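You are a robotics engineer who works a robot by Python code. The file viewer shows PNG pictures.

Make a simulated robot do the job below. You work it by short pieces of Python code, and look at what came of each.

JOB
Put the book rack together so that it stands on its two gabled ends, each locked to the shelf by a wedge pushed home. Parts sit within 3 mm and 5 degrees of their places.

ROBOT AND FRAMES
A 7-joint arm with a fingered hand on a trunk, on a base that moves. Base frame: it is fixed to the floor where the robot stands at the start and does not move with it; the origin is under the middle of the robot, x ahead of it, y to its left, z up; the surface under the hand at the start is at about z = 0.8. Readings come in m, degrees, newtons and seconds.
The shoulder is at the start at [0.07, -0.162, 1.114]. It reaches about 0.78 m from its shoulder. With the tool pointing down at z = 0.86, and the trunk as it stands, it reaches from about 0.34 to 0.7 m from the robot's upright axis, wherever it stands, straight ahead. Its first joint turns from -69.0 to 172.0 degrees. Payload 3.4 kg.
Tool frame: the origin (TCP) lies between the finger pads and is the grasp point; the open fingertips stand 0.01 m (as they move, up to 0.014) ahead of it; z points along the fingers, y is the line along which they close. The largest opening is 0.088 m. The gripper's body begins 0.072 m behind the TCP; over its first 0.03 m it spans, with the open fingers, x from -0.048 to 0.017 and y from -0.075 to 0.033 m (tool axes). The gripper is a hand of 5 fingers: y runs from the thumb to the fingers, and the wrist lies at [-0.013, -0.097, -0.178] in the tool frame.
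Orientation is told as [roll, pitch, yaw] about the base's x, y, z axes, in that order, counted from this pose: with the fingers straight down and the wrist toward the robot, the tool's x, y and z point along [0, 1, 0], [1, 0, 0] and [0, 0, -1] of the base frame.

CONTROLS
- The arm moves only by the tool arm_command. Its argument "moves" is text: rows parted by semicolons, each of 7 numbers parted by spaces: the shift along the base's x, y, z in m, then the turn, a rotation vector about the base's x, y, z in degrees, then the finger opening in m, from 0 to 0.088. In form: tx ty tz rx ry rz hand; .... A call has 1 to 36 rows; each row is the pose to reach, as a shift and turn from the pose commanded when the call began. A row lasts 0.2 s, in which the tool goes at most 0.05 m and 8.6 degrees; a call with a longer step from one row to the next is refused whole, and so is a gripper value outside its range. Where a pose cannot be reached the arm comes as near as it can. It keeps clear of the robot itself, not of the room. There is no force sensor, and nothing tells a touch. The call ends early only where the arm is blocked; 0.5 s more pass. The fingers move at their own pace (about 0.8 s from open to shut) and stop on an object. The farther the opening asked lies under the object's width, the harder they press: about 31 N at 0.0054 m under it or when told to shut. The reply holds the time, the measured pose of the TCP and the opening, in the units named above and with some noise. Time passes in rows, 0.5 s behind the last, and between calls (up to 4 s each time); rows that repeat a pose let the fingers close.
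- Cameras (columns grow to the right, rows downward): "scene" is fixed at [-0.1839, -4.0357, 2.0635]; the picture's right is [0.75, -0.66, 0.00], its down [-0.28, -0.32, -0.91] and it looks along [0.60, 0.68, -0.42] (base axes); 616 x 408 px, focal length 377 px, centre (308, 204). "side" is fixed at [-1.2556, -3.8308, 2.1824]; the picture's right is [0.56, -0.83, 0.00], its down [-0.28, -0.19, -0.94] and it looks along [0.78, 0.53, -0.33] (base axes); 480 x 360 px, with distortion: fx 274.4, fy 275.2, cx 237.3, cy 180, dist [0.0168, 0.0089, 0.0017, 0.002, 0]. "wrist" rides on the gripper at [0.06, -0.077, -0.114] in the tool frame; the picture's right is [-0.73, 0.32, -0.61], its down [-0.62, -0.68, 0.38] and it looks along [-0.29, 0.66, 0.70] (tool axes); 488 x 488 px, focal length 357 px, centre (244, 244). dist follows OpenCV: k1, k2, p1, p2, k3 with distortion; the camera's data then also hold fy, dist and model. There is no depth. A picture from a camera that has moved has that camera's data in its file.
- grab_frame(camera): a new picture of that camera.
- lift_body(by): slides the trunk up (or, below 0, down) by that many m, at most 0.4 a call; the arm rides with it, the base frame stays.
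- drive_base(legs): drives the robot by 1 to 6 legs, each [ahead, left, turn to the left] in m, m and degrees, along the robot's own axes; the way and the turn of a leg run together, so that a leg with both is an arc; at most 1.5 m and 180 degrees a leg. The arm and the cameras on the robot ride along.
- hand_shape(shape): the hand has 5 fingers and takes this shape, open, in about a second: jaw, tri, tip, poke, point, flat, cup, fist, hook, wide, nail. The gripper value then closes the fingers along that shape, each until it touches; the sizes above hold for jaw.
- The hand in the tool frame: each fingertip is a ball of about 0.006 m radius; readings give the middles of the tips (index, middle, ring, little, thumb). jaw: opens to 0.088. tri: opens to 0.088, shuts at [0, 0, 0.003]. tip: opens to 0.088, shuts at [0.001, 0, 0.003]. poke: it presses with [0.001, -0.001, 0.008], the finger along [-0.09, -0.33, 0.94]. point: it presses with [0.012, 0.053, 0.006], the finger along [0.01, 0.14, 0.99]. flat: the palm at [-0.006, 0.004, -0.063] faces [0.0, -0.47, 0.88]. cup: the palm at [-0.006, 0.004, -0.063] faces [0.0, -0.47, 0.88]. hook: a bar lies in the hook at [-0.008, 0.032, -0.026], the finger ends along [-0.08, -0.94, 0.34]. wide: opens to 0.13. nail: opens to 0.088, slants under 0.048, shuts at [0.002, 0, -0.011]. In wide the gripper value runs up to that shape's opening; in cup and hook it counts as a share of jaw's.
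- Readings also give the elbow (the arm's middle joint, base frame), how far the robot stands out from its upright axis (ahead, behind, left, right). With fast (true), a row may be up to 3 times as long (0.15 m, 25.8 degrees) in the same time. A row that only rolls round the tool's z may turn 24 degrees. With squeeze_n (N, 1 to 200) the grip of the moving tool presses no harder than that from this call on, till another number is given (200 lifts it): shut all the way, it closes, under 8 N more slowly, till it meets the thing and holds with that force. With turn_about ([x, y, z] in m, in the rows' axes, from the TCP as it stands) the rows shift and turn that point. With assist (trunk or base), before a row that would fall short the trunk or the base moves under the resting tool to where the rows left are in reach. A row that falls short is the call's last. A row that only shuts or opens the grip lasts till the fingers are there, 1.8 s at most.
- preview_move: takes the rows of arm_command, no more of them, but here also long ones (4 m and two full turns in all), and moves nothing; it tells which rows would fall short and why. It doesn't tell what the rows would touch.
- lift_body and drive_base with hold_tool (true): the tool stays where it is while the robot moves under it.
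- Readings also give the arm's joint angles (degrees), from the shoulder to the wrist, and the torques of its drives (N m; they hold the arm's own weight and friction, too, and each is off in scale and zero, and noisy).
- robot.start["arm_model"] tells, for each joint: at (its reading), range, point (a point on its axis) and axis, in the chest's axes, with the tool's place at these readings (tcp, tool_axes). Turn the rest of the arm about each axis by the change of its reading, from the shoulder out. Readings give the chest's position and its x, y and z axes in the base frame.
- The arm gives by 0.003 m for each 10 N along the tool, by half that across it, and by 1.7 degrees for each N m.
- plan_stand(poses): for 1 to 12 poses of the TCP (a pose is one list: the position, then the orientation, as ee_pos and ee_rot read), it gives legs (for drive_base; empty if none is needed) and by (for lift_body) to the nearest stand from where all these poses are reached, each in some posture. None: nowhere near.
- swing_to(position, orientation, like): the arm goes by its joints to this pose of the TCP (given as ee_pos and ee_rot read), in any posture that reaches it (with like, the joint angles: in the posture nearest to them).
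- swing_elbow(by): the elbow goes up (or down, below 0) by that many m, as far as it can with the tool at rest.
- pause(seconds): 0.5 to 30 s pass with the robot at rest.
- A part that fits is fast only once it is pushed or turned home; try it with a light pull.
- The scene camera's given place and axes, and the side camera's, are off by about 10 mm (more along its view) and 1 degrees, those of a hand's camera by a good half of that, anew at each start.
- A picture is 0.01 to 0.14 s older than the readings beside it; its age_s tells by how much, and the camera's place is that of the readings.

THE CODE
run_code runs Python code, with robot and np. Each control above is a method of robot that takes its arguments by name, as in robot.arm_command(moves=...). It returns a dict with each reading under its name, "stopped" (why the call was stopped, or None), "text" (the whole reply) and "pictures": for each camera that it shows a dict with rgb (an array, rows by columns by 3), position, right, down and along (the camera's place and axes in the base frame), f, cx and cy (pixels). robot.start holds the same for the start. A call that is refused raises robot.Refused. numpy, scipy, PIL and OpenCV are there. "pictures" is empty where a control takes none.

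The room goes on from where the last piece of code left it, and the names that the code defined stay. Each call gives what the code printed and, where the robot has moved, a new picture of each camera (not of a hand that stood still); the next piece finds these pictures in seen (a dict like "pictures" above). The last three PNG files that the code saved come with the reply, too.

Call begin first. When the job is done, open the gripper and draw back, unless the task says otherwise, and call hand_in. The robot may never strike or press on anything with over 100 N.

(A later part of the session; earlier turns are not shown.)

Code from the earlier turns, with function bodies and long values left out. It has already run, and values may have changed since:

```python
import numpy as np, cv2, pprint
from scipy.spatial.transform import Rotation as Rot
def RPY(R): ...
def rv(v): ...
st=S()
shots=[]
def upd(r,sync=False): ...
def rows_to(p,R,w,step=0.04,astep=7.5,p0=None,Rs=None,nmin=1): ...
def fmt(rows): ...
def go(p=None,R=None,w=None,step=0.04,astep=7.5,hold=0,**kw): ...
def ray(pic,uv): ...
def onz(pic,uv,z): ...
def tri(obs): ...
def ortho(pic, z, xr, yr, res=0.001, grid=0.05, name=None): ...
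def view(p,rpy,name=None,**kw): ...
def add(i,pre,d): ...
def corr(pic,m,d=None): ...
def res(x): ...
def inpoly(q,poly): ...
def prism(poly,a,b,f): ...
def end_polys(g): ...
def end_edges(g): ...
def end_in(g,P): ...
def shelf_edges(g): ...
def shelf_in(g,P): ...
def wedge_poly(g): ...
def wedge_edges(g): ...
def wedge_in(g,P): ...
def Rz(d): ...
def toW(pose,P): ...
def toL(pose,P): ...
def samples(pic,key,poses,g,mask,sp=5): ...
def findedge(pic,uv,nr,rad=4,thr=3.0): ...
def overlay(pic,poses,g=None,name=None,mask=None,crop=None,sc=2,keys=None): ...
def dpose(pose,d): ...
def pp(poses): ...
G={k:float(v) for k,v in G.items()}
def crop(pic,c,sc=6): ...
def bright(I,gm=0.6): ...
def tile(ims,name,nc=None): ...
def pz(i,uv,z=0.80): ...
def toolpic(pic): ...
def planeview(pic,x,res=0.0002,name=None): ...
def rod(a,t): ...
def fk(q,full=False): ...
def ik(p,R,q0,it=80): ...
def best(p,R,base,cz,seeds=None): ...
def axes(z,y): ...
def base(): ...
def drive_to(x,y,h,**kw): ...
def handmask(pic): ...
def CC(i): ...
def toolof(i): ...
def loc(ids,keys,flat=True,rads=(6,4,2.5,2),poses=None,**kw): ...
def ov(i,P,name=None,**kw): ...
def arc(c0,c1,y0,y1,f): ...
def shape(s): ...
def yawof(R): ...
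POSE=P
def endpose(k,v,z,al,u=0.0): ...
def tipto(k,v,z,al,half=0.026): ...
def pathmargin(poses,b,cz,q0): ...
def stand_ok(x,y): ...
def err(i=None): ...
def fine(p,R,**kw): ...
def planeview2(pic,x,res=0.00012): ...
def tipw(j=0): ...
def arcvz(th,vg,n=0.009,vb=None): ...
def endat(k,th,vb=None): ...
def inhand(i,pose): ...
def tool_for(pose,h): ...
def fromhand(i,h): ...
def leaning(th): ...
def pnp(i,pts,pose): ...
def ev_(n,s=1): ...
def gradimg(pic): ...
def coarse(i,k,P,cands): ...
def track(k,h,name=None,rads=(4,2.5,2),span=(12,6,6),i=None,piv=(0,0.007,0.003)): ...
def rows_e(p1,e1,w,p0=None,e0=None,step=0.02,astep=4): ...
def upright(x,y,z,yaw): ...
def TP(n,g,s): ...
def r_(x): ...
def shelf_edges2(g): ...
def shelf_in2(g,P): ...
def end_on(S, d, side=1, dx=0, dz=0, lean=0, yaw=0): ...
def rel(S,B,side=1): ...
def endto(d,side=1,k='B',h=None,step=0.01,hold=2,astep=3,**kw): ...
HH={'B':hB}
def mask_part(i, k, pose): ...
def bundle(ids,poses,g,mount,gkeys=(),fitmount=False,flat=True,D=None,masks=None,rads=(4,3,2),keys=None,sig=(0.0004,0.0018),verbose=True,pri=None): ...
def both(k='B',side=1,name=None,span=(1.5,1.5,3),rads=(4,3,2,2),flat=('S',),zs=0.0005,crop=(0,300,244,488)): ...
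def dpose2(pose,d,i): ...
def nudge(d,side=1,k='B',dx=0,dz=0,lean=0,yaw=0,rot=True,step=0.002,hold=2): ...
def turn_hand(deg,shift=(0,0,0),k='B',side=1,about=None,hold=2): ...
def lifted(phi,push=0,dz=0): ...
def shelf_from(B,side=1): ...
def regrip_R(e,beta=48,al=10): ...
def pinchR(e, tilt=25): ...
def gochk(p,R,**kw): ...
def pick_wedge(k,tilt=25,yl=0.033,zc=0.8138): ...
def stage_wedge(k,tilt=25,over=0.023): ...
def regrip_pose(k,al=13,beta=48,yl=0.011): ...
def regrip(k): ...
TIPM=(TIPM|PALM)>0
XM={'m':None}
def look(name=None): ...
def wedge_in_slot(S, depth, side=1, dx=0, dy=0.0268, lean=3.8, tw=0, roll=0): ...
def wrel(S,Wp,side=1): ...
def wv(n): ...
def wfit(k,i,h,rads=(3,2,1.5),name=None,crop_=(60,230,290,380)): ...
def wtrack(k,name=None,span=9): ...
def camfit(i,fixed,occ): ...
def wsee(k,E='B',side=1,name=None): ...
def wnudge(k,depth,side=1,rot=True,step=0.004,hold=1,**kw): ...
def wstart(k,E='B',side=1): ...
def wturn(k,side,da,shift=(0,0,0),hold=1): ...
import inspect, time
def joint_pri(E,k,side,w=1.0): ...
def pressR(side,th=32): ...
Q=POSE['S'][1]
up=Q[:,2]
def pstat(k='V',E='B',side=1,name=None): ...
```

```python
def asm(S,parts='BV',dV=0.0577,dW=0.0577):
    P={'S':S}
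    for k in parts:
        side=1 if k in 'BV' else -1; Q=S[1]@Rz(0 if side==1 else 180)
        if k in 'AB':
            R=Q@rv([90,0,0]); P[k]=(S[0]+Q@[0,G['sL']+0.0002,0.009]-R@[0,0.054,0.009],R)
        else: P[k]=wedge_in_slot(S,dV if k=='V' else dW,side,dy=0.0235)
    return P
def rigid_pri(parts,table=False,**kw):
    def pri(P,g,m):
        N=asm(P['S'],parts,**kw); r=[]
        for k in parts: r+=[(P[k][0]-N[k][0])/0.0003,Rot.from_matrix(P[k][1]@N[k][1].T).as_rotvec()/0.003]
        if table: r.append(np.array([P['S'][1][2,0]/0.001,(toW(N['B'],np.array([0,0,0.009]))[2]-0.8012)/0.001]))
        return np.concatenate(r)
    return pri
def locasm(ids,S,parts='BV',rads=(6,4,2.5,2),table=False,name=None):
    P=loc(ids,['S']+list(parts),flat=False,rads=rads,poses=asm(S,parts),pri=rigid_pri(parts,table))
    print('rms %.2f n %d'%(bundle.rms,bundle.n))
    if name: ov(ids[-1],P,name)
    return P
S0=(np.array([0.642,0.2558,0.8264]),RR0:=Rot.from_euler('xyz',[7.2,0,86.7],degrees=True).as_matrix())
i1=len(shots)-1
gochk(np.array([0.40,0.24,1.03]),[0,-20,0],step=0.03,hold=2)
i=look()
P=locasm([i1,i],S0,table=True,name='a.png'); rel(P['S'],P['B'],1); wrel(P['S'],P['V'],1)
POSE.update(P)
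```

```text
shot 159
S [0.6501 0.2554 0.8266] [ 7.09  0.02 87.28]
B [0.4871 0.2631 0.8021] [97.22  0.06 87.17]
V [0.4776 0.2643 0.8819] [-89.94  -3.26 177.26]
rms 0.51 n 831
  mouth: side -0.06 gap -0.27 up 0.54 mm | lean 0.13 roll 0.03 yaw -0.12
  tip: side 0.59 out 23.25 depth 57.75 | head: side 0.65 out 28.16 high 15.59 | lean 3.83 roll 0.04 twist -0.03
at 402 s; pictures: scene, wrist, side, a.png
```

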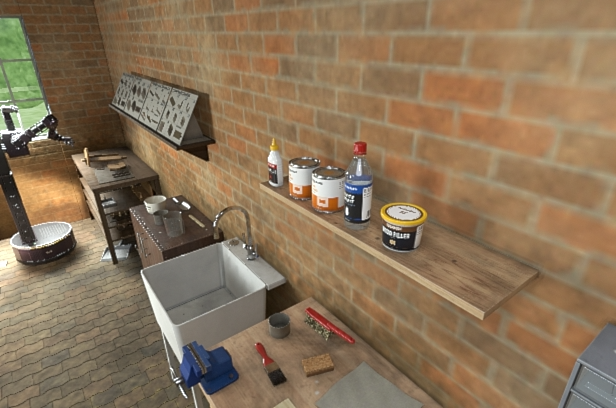

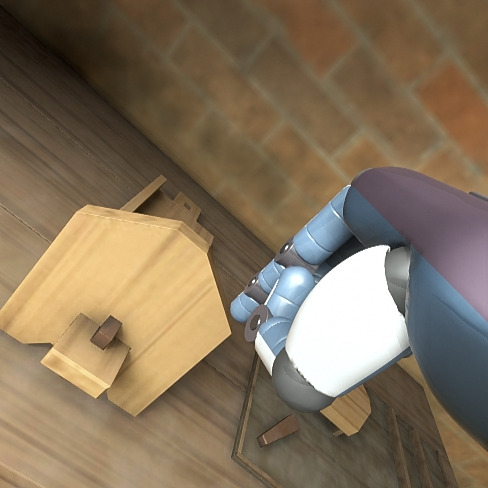

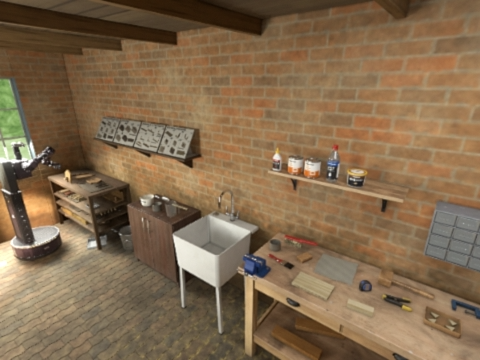

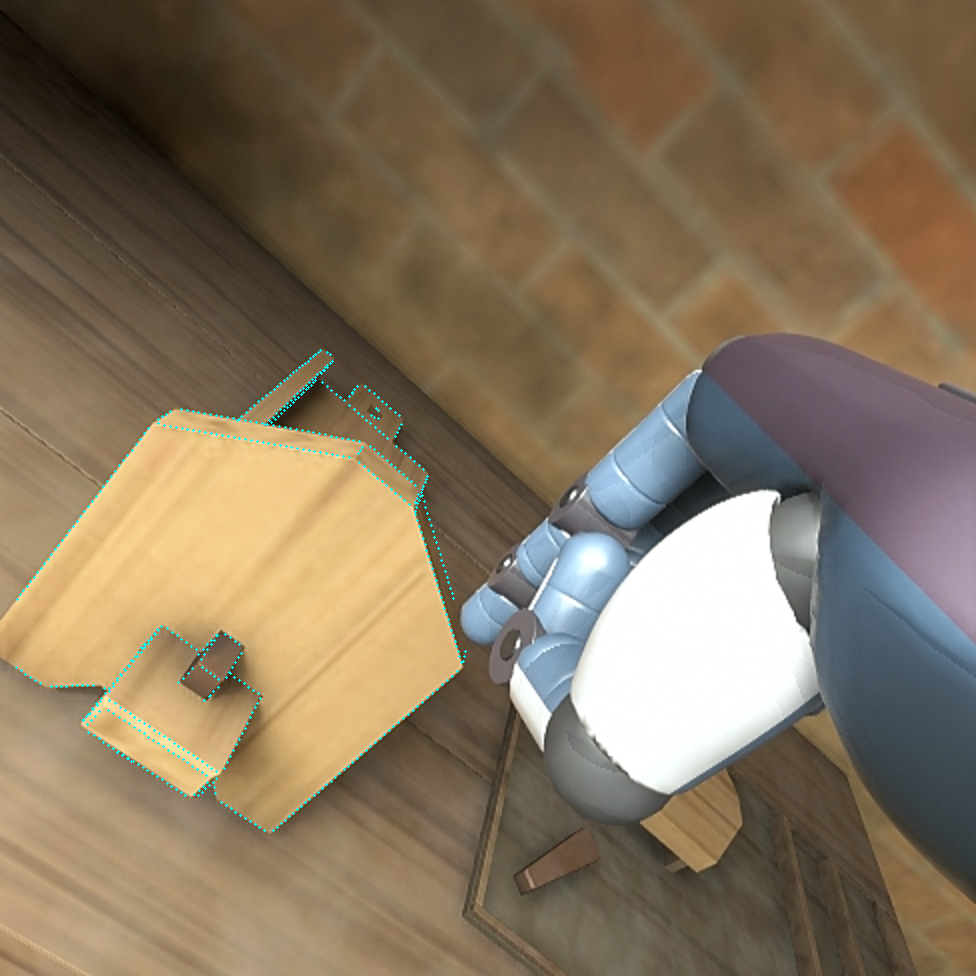

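```python
shape('tip'); go(w=0.04,hold=2)
drive_to(-0.03,-0.1,0); drive_to(0.045,-0.1,0)
upd(robot.lift_body(by=1.08-st.last['chest position'][2]),True); print(st.p,st.last['chest position'])
k='W'; print(POSE[k][0],yawof(POSE[k][1]))
c=toW(POSE[k],np.array([0,0.033,0])); R=pinchR(yawof(POSE[k][1])+90); print(c,RPY(R))
print(robot.preview_move(moves=fmt(rows_to(np.r_[c[:2],0.93],R,st.w,step=0.06,astep=10)))['text'])
print(st.last['text'])
```

```text
base [-0.0373, -0.0999, -0.2] None [0.519, 0.261, 0.261, 0.261]
base [0.047, -0.0972, -0.4] None [0.52, 0.261, 0.261, 0.261]
[ 0.5333 -0.0248  0.9136] [0.0507, -0.098, 1.0804]
[ 0.5698 -0.0179  0.8129] 42.94468678896612
[0.5474 0.0063 0.8129] [25.      0.     42.9447]
every row is in reach
fingertips at the last pose, as now bent (base frame): [[0.566, 0.024, 0.926], [0.562, -0.014, 0.961], [0.569, -0.027, 0.961], [0.576, -0.036, 0.962], [0.528, -0.012, 0.927]]
time: 410.2
ee_pos: [0.5333, -0.0248, 0.9136]
ee_rot: [0.3, -19.9, -0.2]
width: 0.04
shape: tip
fingertips: [[-0.0002, 0.0258, 0.0026], [-0.0085, -0.0031, -0.0382], [-0.021, -0.0059, -0.0458], [-0.03, -0.0069, -0.0501], [0.0003, -0.0266, 0.0019]]
joint angles: [120.1, -0.5, -125.8, 118.0, 48.4, -75.7, 133.0]
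joint torques: [11.73, 2.0, 3.5, -2.12, -0.57, -0.56, 0.07]
elbow: [0.3934, -0.232, 1.2196]
trunk travel left (down, up): [-0.566, 0.374]
robot x, y, heading: [0.0471, -0.0973, -0.4]
stands out: [0.519, 0.261, 0.261, 0.261]
chest position: [0.0507, -0.098, 1.0804]
chest axes: [[1.0, -0.0036, -0.0007], [0.0036, 1.0, 0.0006], [0.0007, -0.0006, 1.0]]
at 410 s; pictures: scene, wrist, side
```

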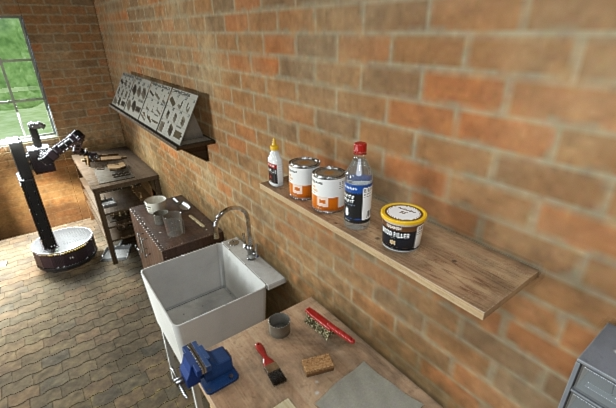

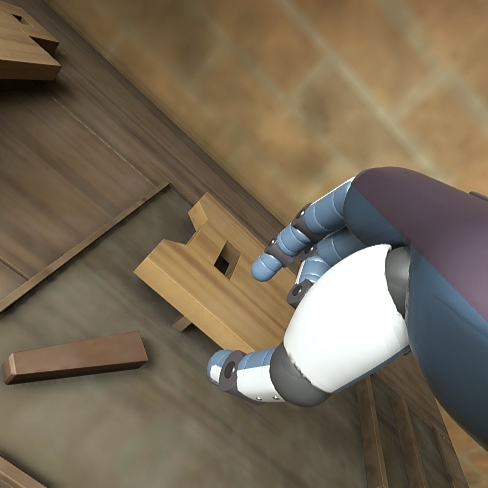

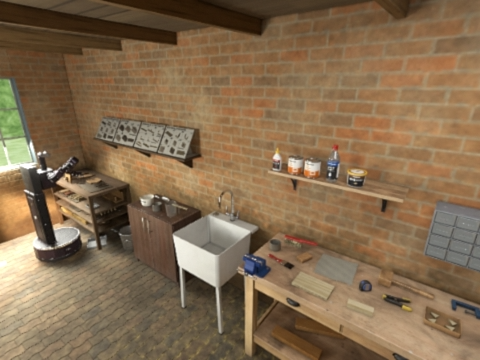

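```python
i1=look(); P=loc([i1],['W','A'],rads=(8,5,3,2),pri=lambda P,g,m:np.array([(P['W'][0][2]-0.813)/0.0005,(P['A'][0][2]-0.8324)/0.0005])); POSE.update(P)
c=toW(POSE['W'],np.array([0,0.034,0]))
A=POSE['A']; mid=toW(A,np.array([0.0445,0.155,0.009])); nin=A[1]@np.array([-40,-61,0])/np.hypot(40,61); e=np.degrees(np.arctan2(nin[1],nin[0])); print(mid,e)
b=base(); cz=st.last['chest position'][2]
for tl in (5,12,18,25):
    print(tl,[x[0] for x in best(np.r_[c[:2],0.817],pinchR(yawof(POSE['W'][1])+90,tl),b,cz)],[x[0] for x in best(np.r_[mid[:2],0.85],pinchR(e,tl),b,cz)])
R=pinchR(yawof(POSE['W'][1])+90,12)
gochk(np.r_[c[:2],0.875]-R[:,2]*0.003,R,step=0.02,hold=2)
i=look(); P=loc([i1,i],['W'],rads=(5,3,2),pri=lambda P,g,m:np.array([(P['W'][0][2]-0.813)/0.0005])); POSE.update(P); ov(i,{q:POSE[q] for q in 'WA'},'a.png'); print(st.last['joint angles'])
```

```text
shot 160
W [ 0.5706 -0.0178  0.8126] [ 0.   -0.   42.91]
A [0.6888 0.0039 0.8326] [  0.    -0.01 173.05]
[ 0.6258 -0.1445  0.8416] 49.80025668508794
5 [27, 27, 27] [10, 7, 7, 7]
12 [30, 30, 30] [12, 7, 7, 7]
18 [32, 32, 31] [13, 6, 6, 6]
25 [34, 33, 33] [13, 5, 5, 5]
shot 161
W [ 0.5705 -0.0186  0.8124] [-0.   -0.01 42.92]
[110.2, 13.0, -124.1, 95.9, 88.5, -23.9, 49.0]
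at 412 s; pictures: scene, wrist, side, a.png
```

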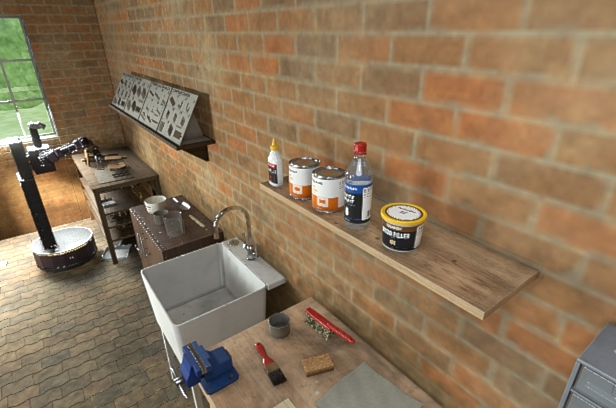

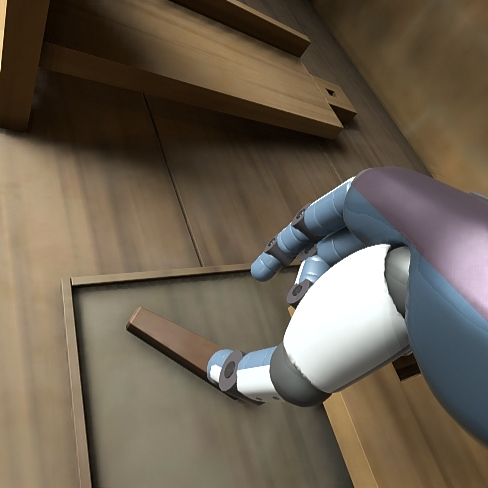

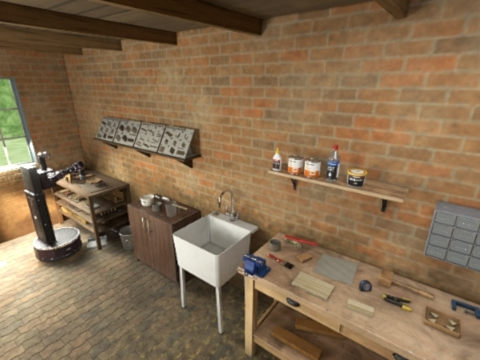

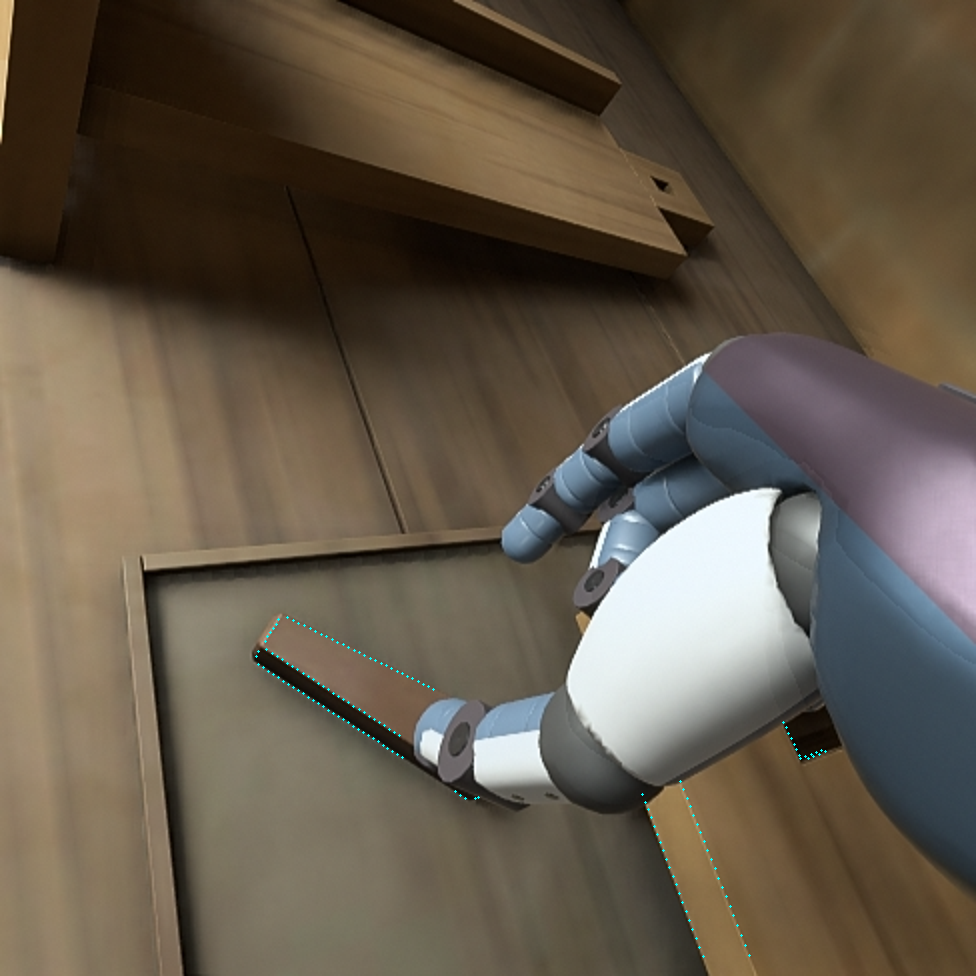

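```python
go(np.r_[st.p[:2],0.845],step=0.015,hold=1); print(st.last['joint torques'][:4],err()[0])
h=pick_wedge('W',tilt=12,yl=0.034)
i=look(); P={'W':fromhand(i,h)}; P=loc([i],['W'],flat=False,poses={**POSE,**P},rads=(5,3,2)); ov(i,P,'a.png'); print(st.last['text'])
```

```text
[14.08, 0.67, 4.93, -1.72] [ 0.0011 -0.0012 -0.0021]
[ 0.     -0.0011 -0.0009] [14.15, 0.76, 5.09, -1.39] [-0.0002, 0.0258, 0.0026] [0.0003, -0.0266, 0.0019]
shot 162
W [ 0.5699 -0.018   0.8129] [-0.   -0.01 43.11]
tips [[ 0.0251  0.033   0.0012]
 [-0.0273  0.0335  0.002 ]]
0.0102 [0.0012, 0.0109, 0.0037] [-0.0005, -0.0133, 0.0027]
shot 163
W [ 0.5698 -0.019   0.8684] [ 2.16 -1.85 45.44]
time: 420.6
ee_pos: [0.5479, 0.0057, 0.8702]
ee_rot: [11.8, 0.0, 42.9]
width: 0.0107
shape: tip
fingertips: [[0.0004, 0.0112, 0.003], [-0.0076, -0.0017, -0.0491], [-0.0209, -0.0036, -0.0548], [-0.0316, -0.0053, -0.0591], [0.0011, -0.0132, 0.0028]]
joint angles: [106.1, 14.8, -119.6, 96.1, 83.0, -28.1, 50.4]
joint torques: [13.79, -0.01, 5.28, -1.76, -0.05, 0.42, -0.05]
elbow: [0.4144, -0.3166, 1.1537]
joints allow a turn about the tool's z of: [110.0, 0.0]
trunk travel left (down, up): [-0.566, 0.374]
robot x, y, heading: [0.0471, -0.0973, -0.4]
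stands out: [0.557, 0.261, 0.261, 0.285]
chest position: [0.0523, -0.0988, 1.0804]
chest axes: [[1.0, -0.0036, -0.0011], [0.0036, 1.0, 0.0009], [0.0011, -0.0009, 1.0]]
at 421 s; pictures: scene, wrist, side, a.png
```

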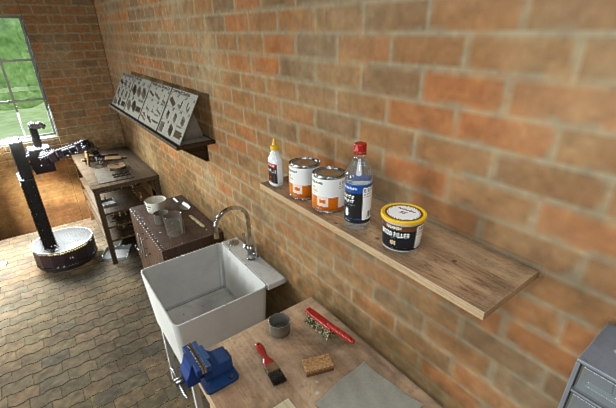

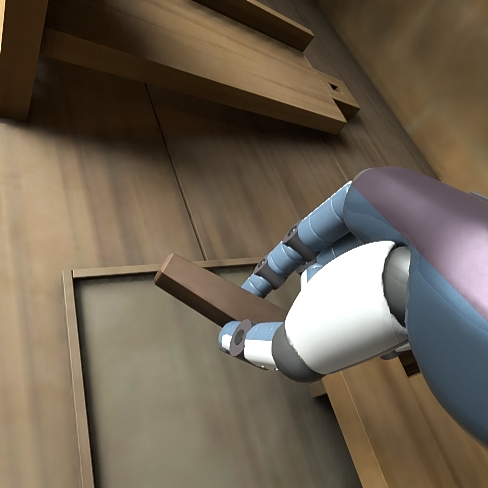

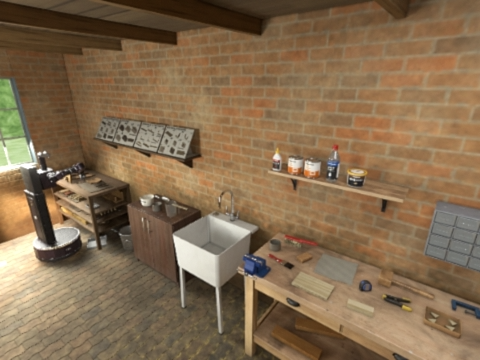

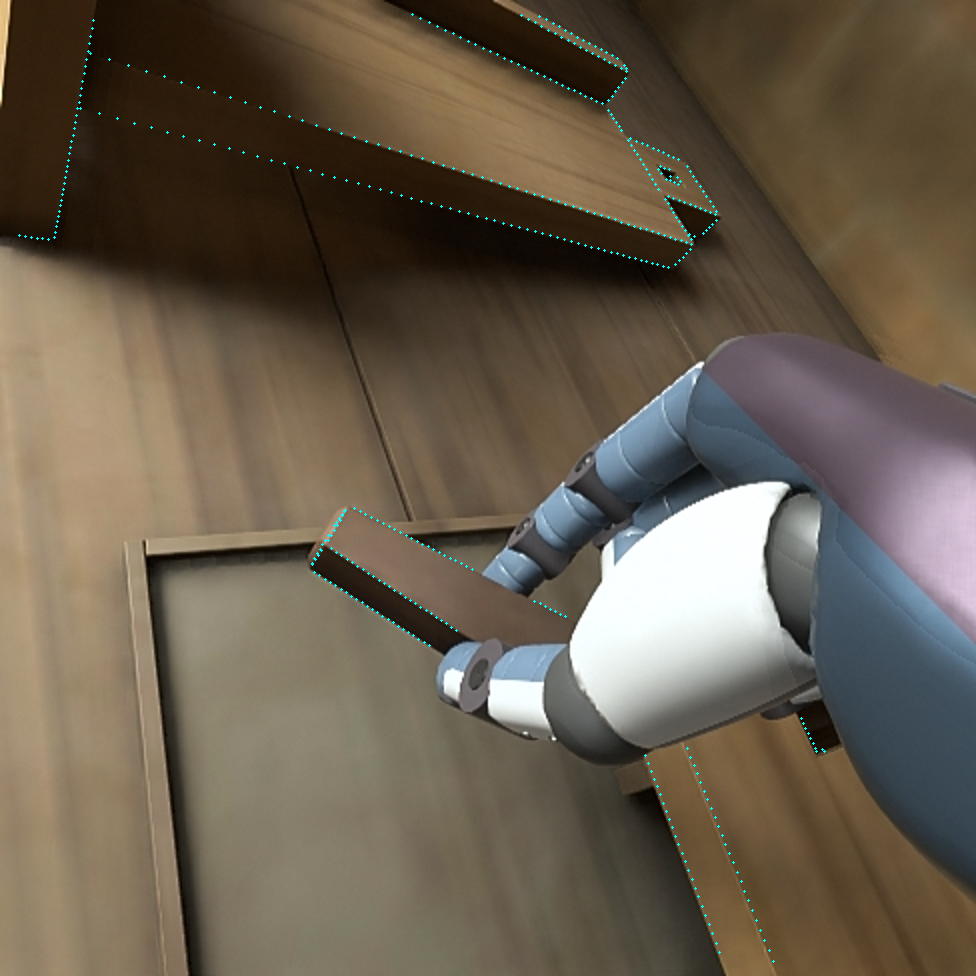

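```python
stage_wedge('W',tilt=13); print(st.last['text'])
```

```text
shot 164
A [0.6883 0.0047 0.8326] [  0.    -0.   172.99]
A shift [-0.4118  0.7344  0.043 ]
[-0.0003 -0.0009 -0.001 ] [14.96, 0.46, 4.79, -1.61]
shot 165
shot 166
W [ 0.611  -0.1609  0.8478] [  0.     0.01 -39.54]
A [0.6871 0.0035 0.8323] [  0.    -0.   173.12]
overhang 0.02073249963965759
time: 432.0
ee_pos: [0.601, -0.175, 0.9011]
ee_rot: [13.1, -0.1, -40.3]
width: 0.0326
shape: tip
fingertips: [[-0.0002, 0.0248, 0.004], [-0.0067, -0.0026, -0.0399], [-0.0208, -0.0057, -0.046], [-0.0307, -0.0065, -0.0523], [-0.0004, -0.024, 0.0031]]
joint angles: [113.9, 24.3, -123.8, 106.8, 64.8, -72.2, 132.8]
joint torques: [13.24, -0.87, 4.78, -2.12, -0.35, -0.25, -0.03]
elbow: [0.3919, -0.3665, 1.189]
joints allow a turn about the tool's z of: [70.0, -80.0]
trunk travel left (down, up): [-0.566, 0.374]
robot x, y, heading: [0.0471, -0.0972, -0.4]
stands out: [0.586, 0.261, 0.261, 0.338]
chest position: [0.051, -0.0974, 1.0816]
chest axes: [[1.0, -0.0035, -0.0012], [0.0035, 1.0, 0.0011], [0.0012, -0.0011, 1.0]]
at 432 s; pictures: scene, wrist, side, a.png
```

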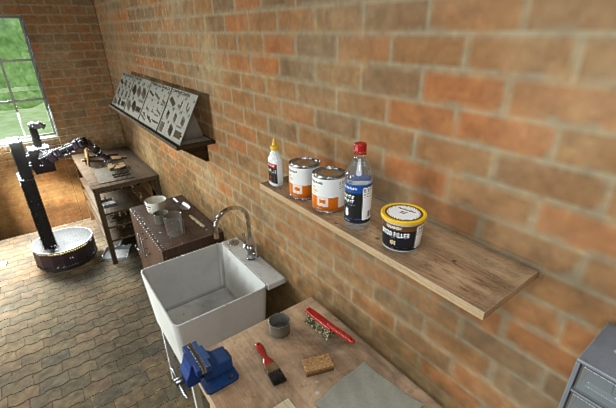

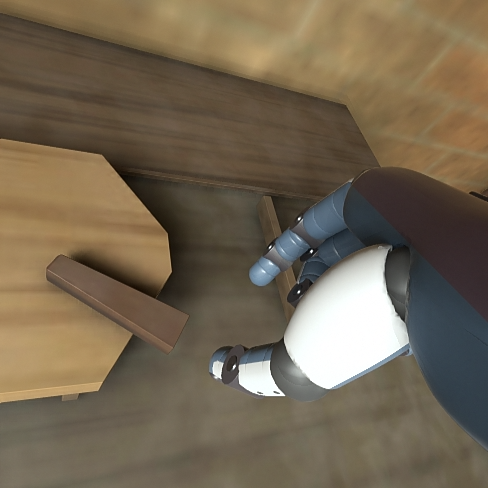

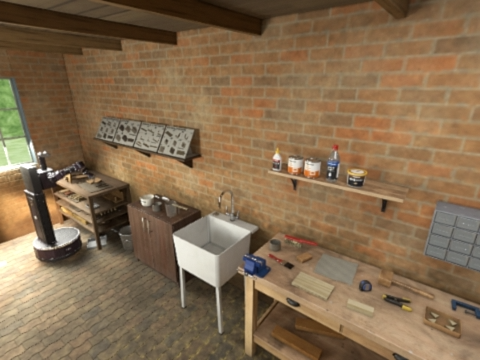

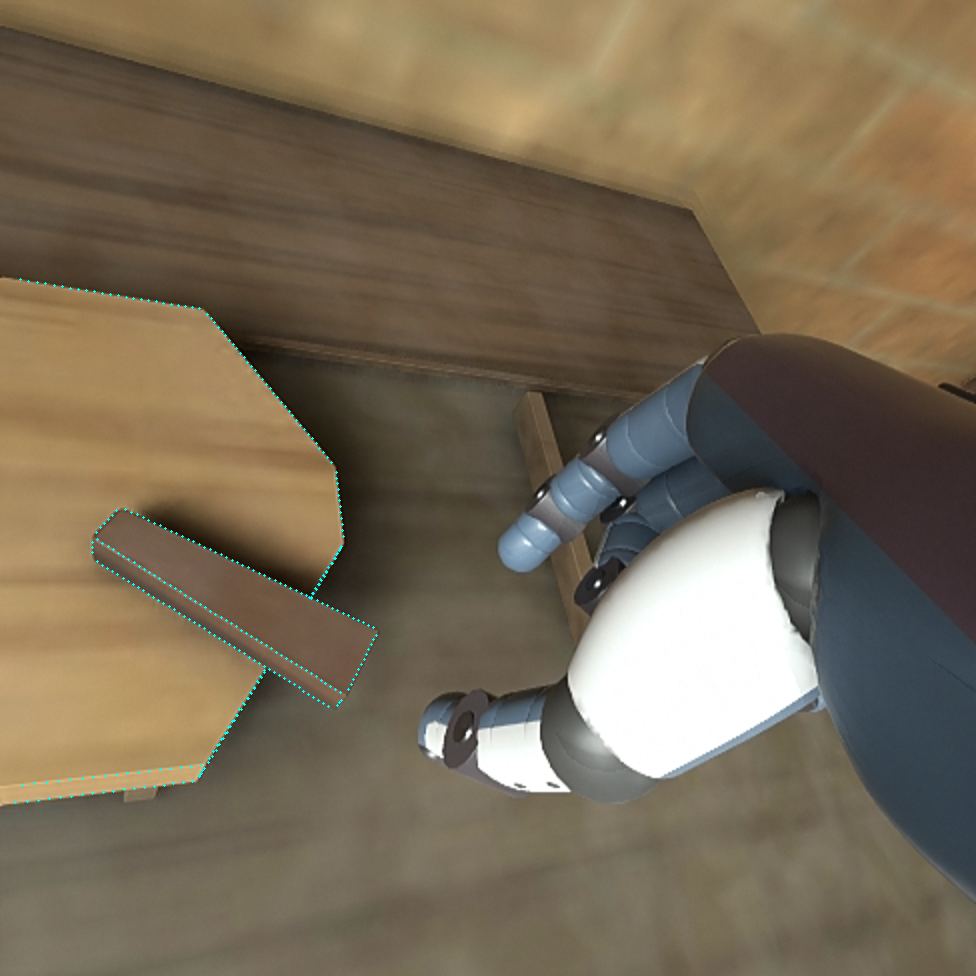

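```python
for j in range(len(shots)):
    l=shots[j]['last']
    if j>=88 and j<135: print(j,l['time'],l['ee_pos'],l['ee_rot'],l['width'],l['shape'],l['joint angles'],l['robot x, y, heading'],l['chest position'][2])
p,R,d=regrip_pose('W'); print(p,RPY(R),d)
```

```text
88 256.2 [0.4342, 0.2675, 0.9545] [0.8, -6.7, -174.3] 0.0052 jaw [34.0, 79.3, -90.2, 83.3, 143.7, -52.8, -134.3] [0.0732, 0.035, 89.7] 1.4104
89 256.2 [0.4342, 0.2675, 0.9545] [0.8, -6.7, -174.3] 0.0052 jaw [34.0, 79.3, -90.2, 83.3, 143.7, -52.8, -134.3] [0.0732, 0.035, 89.7] 1.4104
90 260.2 [0.4935, 0.2639, 0.9476] [1.0, -4.8, -174.3] 0.0053 jaw [31.3, 77.2, -88.0, 68.6, 146.6, -61.7, -142.3] [0.0732, 0.035, 89.7] 1.4105
91 260.2 [0.4935, 0.2639, 0.9476] [1.0, -4.8, -174.3] 0.0053 jaw [31.3, 77.2, -88.0, 68.6, 146.6, -61.7, -142.3] [0.0732, 0.035, 89.7] 1.4105
92 265.6 [0.4961, 0.265, 1.0054] [1.0, -4.8, -174.1] 0.0489 jaw [34.3, 86.7, -85.0, 80.0, 142.8, -63.4, -135.6] [0.0732, 0.035, 89.7] 1.4103
93 279.9 [0.3994, 0.1195, 1.031] [0.0, 0.1, 40.2] 0.0489 jaw [88.7, 35.8, -94.4, 129.8, 51.3, -71.7, 70.2] [-0.0151, 0.0535, 9.2] 1.2333
94 281.6 [0.381, 0.2001, 0.96] [0.1, -14.9, 9.9] 0.0489 jaw [108.2, -12.0, -134.1, 119.8, 42.9, -80.5, 148.9] [-0.0151, 0.0535, 9.2] 1.2358
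95 284.4 [0.5197, 0.0811, 1.0304] [0.3, -0.2, 59.9] 0.0489 jaw [116.3, 30.9, -135.3, 98.8, 107.5, -20.9, 5.2] [-0.0151, 0.0535, 9.2] 1.234
96 295.2 [0.5146, -0.3294, 0.911] [24.9, 0.2, -37.8] 0.0359 tip [115.7, 69.3, -123.5, 133.0, 45.7, -66.9, 121.8] [0.0399, -0.1039, 0.0] 1.0813
97 296.5 [0.5138, -0.3302, 0.8451] [24.9, 0.2, -37.8] 0.0359 tip [101.0, 68.0, -122.2, 130.5, 31.7, -63.8, 128.7] [0.0399, -0.1039, 0.0] 1.0816
98 296.5 [0.5138, -0.3302, 0.8451] [24.9, 0.2, -37.8] 0.0359 tip [101.0, 68.0, -122.2, 130.5, 31.7, -63.8, 128.7] [0.0399, -0.1039, 0.0] 1.0816
99 297.9 [0.537, -0.2626, 0.8469] [24.9, 0.3, -37.3] 0.0359 tip [100.4, 52.9, -119.7, 127.8, 35.4, -70.4, 137.4] [0.0399, -0.1039, 0.0] 1.0776
100 299.7 [0.5366, -0.2654, 0.8159] [25.1, -0.1, -37.2] 0.0359 tip [95.2, 52.6, -120.3, 126.1, 29.3, -69.4, 139.6] [0.0399, -0.1039, 0.0] 1.0776
101 304.7 [0.5355, -0.2636, 0.8707] [25.1, -0.1, -37.2] 0.0111 tip [104.2, 54.4, -118.0, 129.6, 39.8, -71.8, 134.5] [0.0399, -0.1039, 0.0] 1.0731
102 307.8 [0.6312, -0.1351, 0.8844] [25.2, 0.1, -39.9] 0.0131 tip [103.0, 23.3, -114.3, 100.1, 52.4, -70.7, 137.8] [0.0399, -0.1039, 0.0] 1.0735
103 314.1 [0.6309, -0.1362, 0.8821] [24.6, -0.2, -39.9] 0.0335 tip [101.3, 23.5, -113.9, 99.9, 50.9, -71.3, 137.7] [0.0399, -0.1039, 0.0] 1.0819
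104 315.3 [0.5981, -0.1751, 0.9006] [24.6, -0.2, -39.9] 0.0335 tip [107.1, 31.6, -117.0, 112.1, 51.0, -72.4, 140.3] [0.0399, -0.1039, 0.0] 1.0824
105 318.6 [0.5919, -0.1842, 0.9262] [0.3, 77.2, -81.6] 0.0275 tip [88.2, 41.1, -92.3, 72.6, 128.0, -72.1, 106.1] [0.0399, -0.1039, 0.0] 1.0873
106 320.1 [0.5994, -0.174, 0.8563] [0.6, 77.1, -81.1] 0.0275 tip [80.1, 37.0, -91.9, 66.6, 125.8, -67.8, 100.3] [0.0399, -0.1039, 0.0] 1.0871
107 322.6 [0.6191, -0.1581, 0.8476] [-0.7, 76.7, -82.8] 0.0275 tip [79.1, 31.1, -91.3, 58.0, 125.6, -69.3, 98.4] [0.0399, -0.1039, 0.0] 1.0871
108 323.2 [0.618, -0.1592, 0.8484] [-0.6, 76.7, -82.7] 0.0275 tip [79.3, 31.4, -91.3, 58.6, 125.5, -69.2, 98.8] [0.0399, -0.1039, 0.0] 1.0871
109 328.0 [0.6186, -0.159, 0.8982] [-0.7, 76.6, -82.9] 0.0089 tip [85.0, 32.9, -92.0, 61.8, 127.2, -71.9, 102.8] [0.0399, -0.1039, 0.0] 1.0876
110 342.6 [0.3748, 0.1052, 0.9774] [-45.3, -7.4, 88.2] 0.0096 tip [102.1, 55.6, -123.4, 134.1, 9.3, -28.7, 28.8] [-0.0814, 0.171, 0.0] 1.1741
111 345.2 [0.4464, 0.2655, 0.9623] [-44.7, -2.3, 90.7] 0.0089 tip [98.7, 18.9, -117.8, 106.8, 21.5, -32.7, 31.2] [-0.0814, 0.1712, 0.0] 1.1767
112 346.2 [0.4464, 0.2655, 0.9623] [-44.7, -2.3, 90.7] 0.0081 tip [98.7, 18.9, -117.8, 106.8, 21.4, -32.7, 31.2] [-0.0814, 0.1712, 0.0] 1.1767
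113 347.2 [0.4464, 0.2654, 0.9623] [-44.7, -2.3, 90.7] 0.0101 tip [98.7, 18.9, -117.8, 106.8, 21.4, -32.7, 31.2] [-0.0814, 0.1712, 0.0] 1.1767
114 348.2 [0.4464, 0.2655, 0.9623] [-44.7, -2.3, 90.7] 0.0101 tip [98.7, 18.9, -117.8, 106.8, 21.4, -32.7, 31.2] [-0.0814, 0.1712, 0.0] 1.1767
115 349.2 [0.4464, 0.2655, 0.9623] [-44.7, -2.3, 90.7] 0.0101 tip [98.7, 18.9, -117.8, 106.8, 21.4, -32.7, 31.2] [-0.0814, 0.1712, 0.0] 1.1767
116 349.7 [0.4471, 0.2662, 0.9636] [-44.8, -2.3, 90.8] 0.0101 tip [98.9, 18.9, -117.9, 106.9, 21.7, -32.6, 31.2] [-0.0814, 0.1712, 0.0] 1.1767
117 350.2 [0.4463, 0.2653, 0.9609] [-44.8, -2.4, 90.9] 0.0101 tip [98.7, 19.0, -117.9, 106.8, 21.5, -32.5, 31.1] [-0.0814, 0.1712, 0.0] 1.1767
118 350.7 [0.4471, 0.2658, 0.9642] [-44.9, -2.3, 90.8] 0.0101 tip [99.0, 19.0, -117.9, 106.8, 21.8, -32.4, 31.1] [-0.0814, 0.1712, 0.0] 1.1767
119 351.3 [0.4472, 0.2661, 0.9612] [-44.7, -2.3, 90.7] 0.0101 tip [98.7, 19.0, -117.8, 106.9, 21.5, -32.6, 31.1] [-0.0814, 0.1712, 0.0] 1.1767
120 351.3 [0.4472, 0.2661, 0.9612] [-44.7, -2.3, 90.7] 0.0101 tip [98.7, 19.0, -117.8, 106.9, 21.5, -32.6, 31.1] [-0.0814, 0.1712, 0.0] 1.1767
121 353.3 [0.4699, 0.2665, 0.9425] [-44.8, -2.3, 90.9] 0.0083 tip [95.7, 17.6, -118.3, 100.1, 20.5, -28.4, 29.8] [-0.0814, 0.1712, 0.0] 1.1767
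122 354.1 [0.4661, 0.266, 0.9367] [-44.1, -3.1, 88.5] 0.0083 tip [94.0, 17.7, -117.1, 100.5, 19.8, -31.1, 31.1] [-0.0814, 0.1712, 0.0] 1.1767
123 355.2 [0.4669, 0.2663, 0.9348] [-49.1, -6.2, 92.4] 0.0083 tip [88.0, 21.4, -112.8, 101.6, 8.6, -29.5, 30.7] [-0.0814, 0.1712, 0.0] 1.1767
124 356.3 [0.4662, 0.2665, 0.9369] [-46.3, -3.3, 89.7] 0.0087 tip [93.5, 18.3, -117.2, 101.3, 15.2, -31.3, 32.7] [-0.0814, 0.1712, 0.0] 1.1735
125 356.9 [0.4663, 0.266, 0.9367] [-45.3, -3.6, 88.7] 0.0092 tip [93.8, 18.2, -117.2, 101.5, 16.6, -31.7, 33.2] [-0.0814, 0.1712, 0.0] 1.1735
126 357.8 [0.4692, 0.2666, 0.9369] [-44.4, -2.9, 93.6] 0.0092 tip [96.1, 18.0, -119.7, 99.0, 19.0, -23.6, 30.4] [-0.0814, 0.1712, 0.0] 1.1735
127 358.5 [0.4685, 0.2643, 0.937] [-44.4, -2.9, 93.6] 0.0091 tip [95.9, 18.1, -119.6, 99.3, 18.8, -23.9, 30.5] [-0.0814, 0.1712, 0.0] 1.1735
128 359.2 [0.4677, 0.265, 0.936] [-44.4, -2.9, 93.6] 0.0082 tip [95.9, 18.2, -119.7, 99.0, 18.8, -23.5, 30.4] [-0.0814, 0.1712, 0.0] 1.1735
129 359.2 [0.4677, 0.265, 0.936] [-44.4, -2.9, 93.6] 0.0082 tip [95.9, 18.2, -119.7, 99.0, 18.8, -23.5, 30.4] [-0.0814, 0.1712, 0.0] 1.1735
130 360.7 [0.4639, 0.2661, 0.9295] [-44.4, -3.0, 93.7] 0.0086 tip [94.4, 18.6, -119.0, 99.7, 17.4, -24.6, 30.3] [-0.0814, 0.1712, 0.0] 1.1736
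131 361.6 [0.4644, 0.2645, 0.9319] [-44.4, -2.9, 93.7] 0.0086 tip [95.0, 18.7, -119.3, 99.8, 18.0, -24.4, 30.2] [-0.0814, 0.1711, 0.0] 1.1735
132 362.4 [0.4664, 0.2665, 0.9315] [-44.3, -0.7, 92.4] 0.0086 tip [96.7, 16.5, -120.8, 99.4, 20.7, -26.5, 30.1] [-0.0814, 0.1712, 0.0] 1.1736
133 363.1 [0.4647, 0.2666, 0.9356] [-44.3, -0.6, 92.4] 0.0086 tip [97.2, 16.5, -120.9, 99.7, 21.0, -26.5, 30.1] [-0.0814, 0.1712, 0.0] 1.1735
134 364.1 [0.4692, 0.2658, 0.9318] [-42.9, 0.5, 93.6] 0.0086 tip [99.3, 15.1, -123.5, 97.6, 24.5, -22.6, 28.9] [-0.0814, 0.1712, 0.0] 1.1735
[ 0.6185 -0.1553  0.8479] [  0.      77.     -81.5353] [0.6366 0.7712 0.    ]
at 432 s; pictures: none, as the robot has not moved
```

```python
go(st.p+[0,0,0.03],w=0.03,hold=1)
gochk(p-d*0.04+[0,0,0.08],R,step=0.03,astep=7)
fine(p-d*0.032+[0,0,0.03],R,step=0.015,hold=1); print(st.last['joint torques'][:4],err()[0])
fine(p-d*0.028+[0,0,0.008],R,step=0.008,hold=1); print(st.last['joint torques'][:4],err()[0])
i=look(); P=loc([i],['W'],rads=(5,3,2),pri=lambda P,g,m:np.array([(P['W'][0][2]-0.8475)/0.0005])); POSE.update(P); ov(i,{q:POSE[q] for q in 'WA'},'a.png'); print(st.last['text'])
```

```text
[15.07, 0.61, 5.22, -1.04] [ 0.001  -0.0009  0.0002]
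[14.7, 0.69, 5.01, -0.27] [ 0.0008  0.0002 -0.0001]
shot 167
W [ 0.6135 -0.1607  0.8472] [ -0.     0.   -39.47]
time: 439.5
ee_pos: [0.5994, -0.1771, 0.8555]
ee_rot: [0.8, 77.3, -81.1]
width: 0.029
shape: tip
fingertips: [[0.0001, 0.0201, 0.0034], [-0.0067, -0.0026, -0.0399], [-0.0208, -0.0057, -0.046], [-0.03, -0.0069, -0.0522], [-0.0004, -0.0222, 0.0034]]
joint angles: [85.8, 39.0, -101.7, 69.9, 133.2, -64.1, 97.7]
joint torques: [14.7, 0.69, 5.01, -0.27, 0.31, 0.12, -0.01]
elbow: [0.3757, -0.4324, 1.0544]
joints allow a turn about the tool's z of: [20.0, -140.0]
trunk travel left (down, up): [-0.566, 0.374]
robot x, y, heading: [0.0471, -0.0972, -0.4]
stands out: [0.644, 0.261, 0.261, 0.405]
chest position: [0.0514, -0.1, 1.0795]
chest axes: [[1.0, -0.0036, -0.0013], [0.0036, 1.0, 0.0016], [0.0012, -0.0016, 1.0]]
at 439 s; pictures: scene, wrist, side, a.png
```

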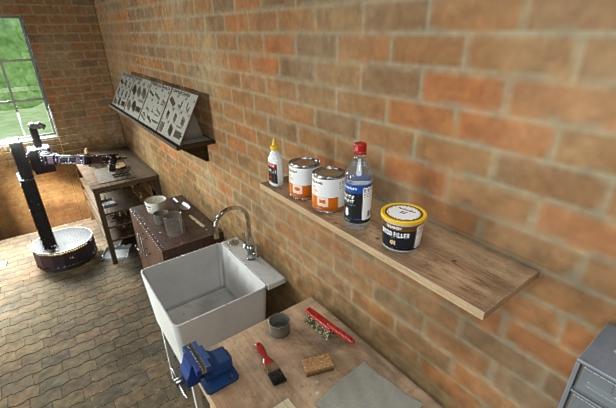

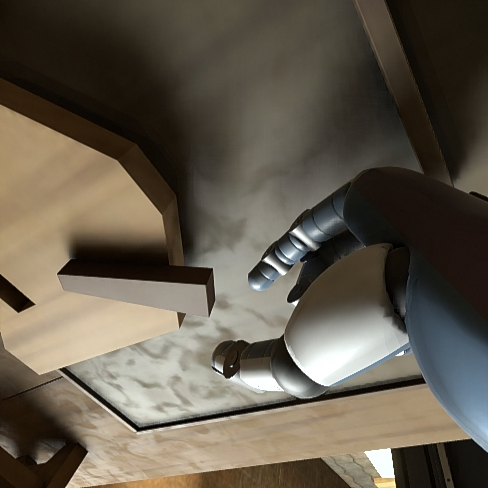

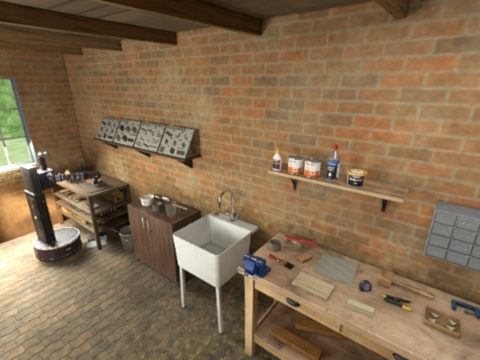

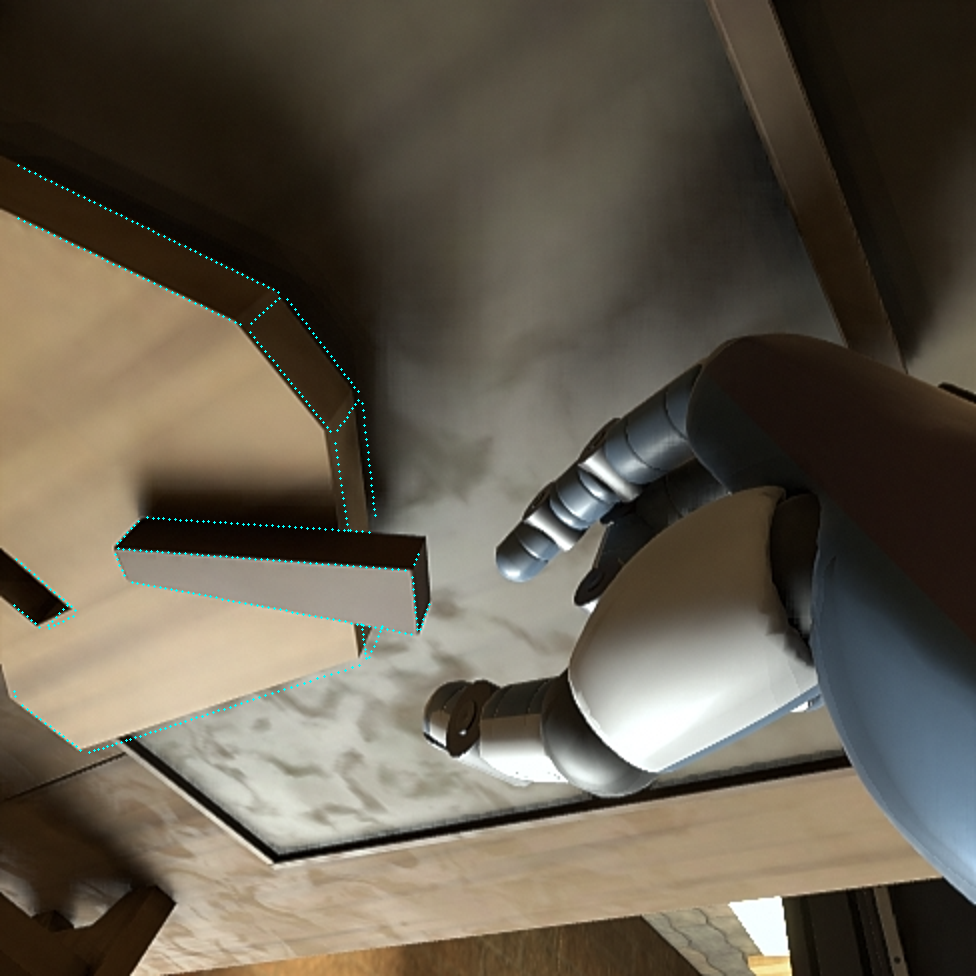

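```python
h=regrip('W'); XM['m']=TIPM
HH['W']=h; i=wtrack('W',name='a.png',span=12); print(st.last['text'])
```

```text
[ 0.0009 -0.0006  0.0009] [14.66, 0.48, 5.01, -0.32]
shot 168
W [ 0.6128 -0.1621  0.8478] [ -0.     0.   -39.43]
tips [[ 0.0023  0.0103 -0.0205]
 [-0.0051  0.0163  0.0208]] [15.96, 0.05, 4.42, -0.65]
shot 169
W [ 0.6121 -0.1631  0.8469] [ -0.     0.   -39.36]
tips [[ 0.0037  0.0069 -0.0218]
 [-0.0037  0.0129  0.0194]]
0.0089 [0.0012, 0.0101, 0.0035] [-0.0008, -0.0101, 0.0022]
shot 170
 rms 0.34 n 117 tips [[0.0025, 0.0097, -0.01], [-0.0003, 0.0108, 0.0102]] tip in tool [ 0.0456 -0.0107  0.0455] turn [-1.1  0.3 -2.9]
time: 448.4
ee_pos: [0.621, -0.1577, 0.8953]
ee_rot: [0.1, 77.1, -81.3]
width: 0.0089
shape: tip
fingertips: [[0.0012, 0.0101, 0.0035], [-0.0068, -0.002, -0.0488], [-0.021, -0.0048, -0.0555], [-0.0306, -0.0048, -0.0587], [-0.0008, -0.0101, 0.0022]]
joint angles: [92.0, 33.7, -103.1, 63.7, 136.9, -69.2, 99.3]
joint torques: [14.96, -0.38, 5.05, -0.86, 0.43, 0.06, -0.05]
elbow: [0.3899, -0.4083, 1.0717]
joints allow a turn about the tool's z of: [10.0, -150.0]
trunk travel left (down, up): [-0.556, 0.384]
robot x, y, heading: [0.0471, -0.0972, -0.4]
stands out: [0.667, 0.261, 0.261, 0.38]
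chest position: [0.0501, -0.0994, 1.0701]
chest axes: [[1.0, -0.0036, -0.0013], [0.0036, 1.0, 0.0015], [0.0013, -0.0015, 1.0]]
at 448 s; pictures: scene, wrist, side, a.png
```

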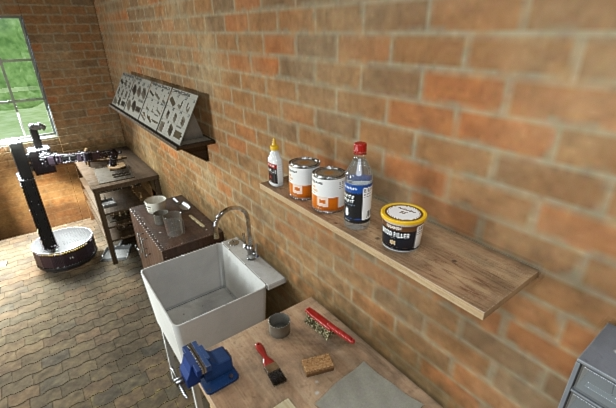

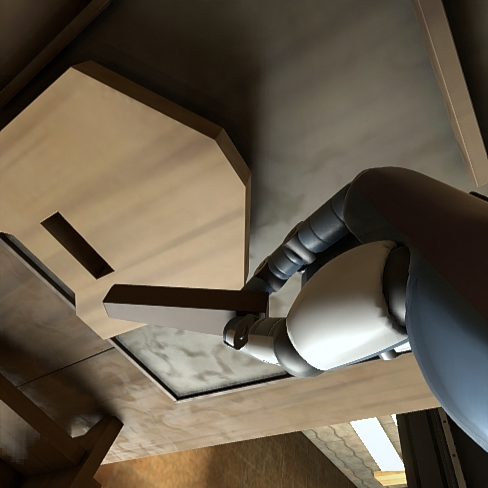

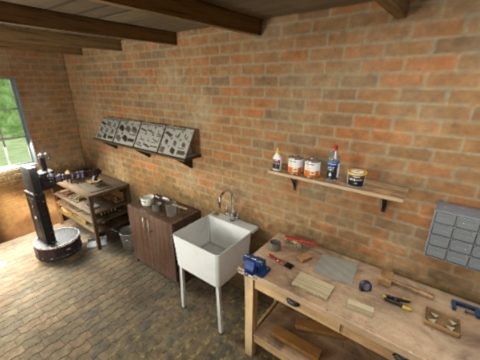

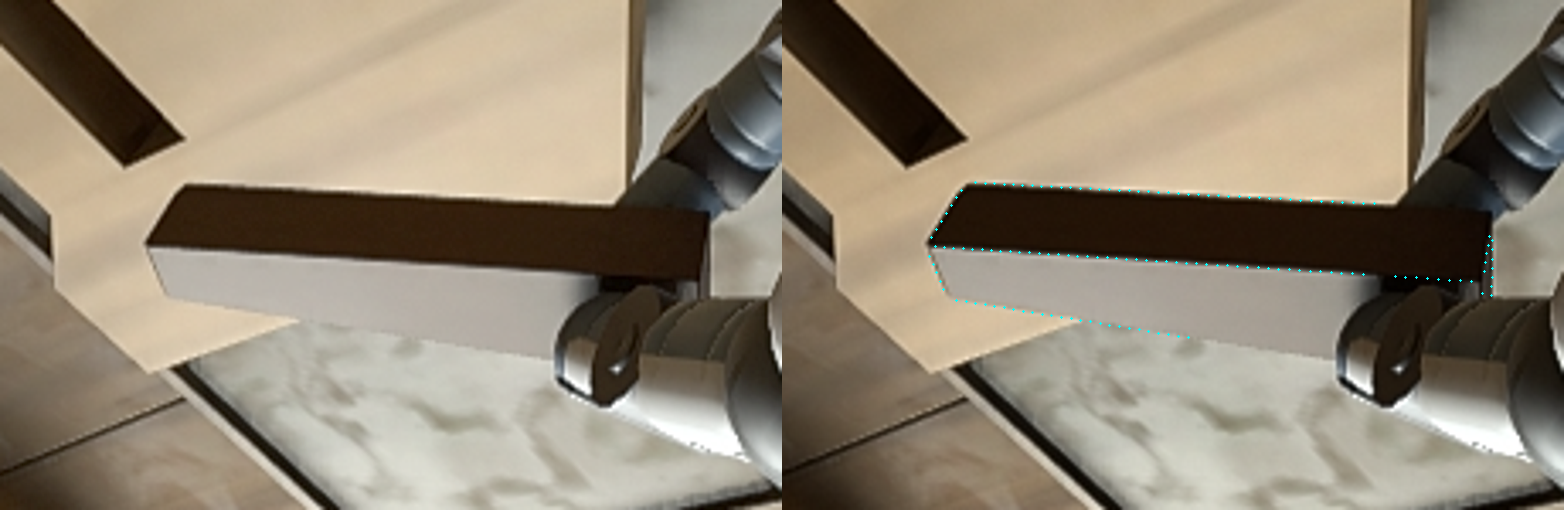

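```python
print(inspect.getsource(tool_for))
def wedge_edge(xy,e,floor=0.807,pitch=3.8):
    d=Rz(e)@[1,0,0]; a=np.radians(pitch); y=d*np.cos(a)-np.array([0,0,np.sin(a)]); z=Rz(e+90)@[1,0,0]; R=np.c_[np.cross(y,z),y,z]
    tipb=R@[-G['w0']/2,G['wL'],0]
    return np.r_[xy,floor-tipb[2]],R
b=base(); cz=st.last['chest position'][2]
for e_ in (50,70,90,110):
    pt,Rt=tool_for(HH['W'],wedge_edge([0.50,-0.045],e_,pitch=10)); print(e_,pt,RPY(Rt),[x[0] for x in best(pt,Rt,b,cz)])
pt,Rt=tool_for(HH['W'],wedge_edge([0.50,-0.045],80,pitch=10))
gochk(st.p+[-0.02,0,0.04],st.R)
gochk(pt+[0,0,0.08],Rt,step=0.03,astep=6,hold=1)
i=wtrack('W',name='a.png',span=12); print(st.last['text'])
```

```text
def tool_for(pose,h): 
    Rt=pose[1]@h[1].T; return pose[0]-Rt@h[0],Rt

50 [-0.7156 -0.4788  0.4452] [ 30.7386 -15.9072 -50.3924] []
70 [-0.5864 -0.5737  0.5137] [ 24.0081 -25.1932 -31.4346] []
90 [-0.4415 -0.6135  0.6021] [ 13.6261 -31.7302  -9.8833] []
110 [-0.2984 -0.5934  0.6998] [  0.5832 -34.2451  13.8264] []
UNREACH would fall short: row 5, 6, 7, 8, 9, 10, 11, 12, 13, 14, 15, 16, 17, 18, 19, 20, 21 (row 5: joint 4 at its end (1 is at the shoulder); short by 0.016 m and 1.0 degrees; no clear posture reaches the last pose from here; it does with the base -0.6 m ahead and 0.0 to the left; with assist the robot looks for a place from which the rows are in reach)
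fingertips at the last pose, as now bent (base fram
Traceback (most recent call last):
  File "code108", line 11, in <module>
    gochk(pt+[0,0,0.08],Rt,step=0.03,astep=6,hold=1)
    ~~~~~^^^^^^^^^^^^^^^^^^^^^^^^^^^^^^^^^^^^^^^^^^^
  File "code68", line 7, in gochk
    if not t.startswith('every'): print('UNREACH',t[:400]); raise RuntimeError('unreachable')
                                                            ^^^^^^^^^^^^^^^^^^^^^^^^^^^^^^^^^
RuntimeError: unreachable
at 449 s; pictures: scene, wrist, side
```

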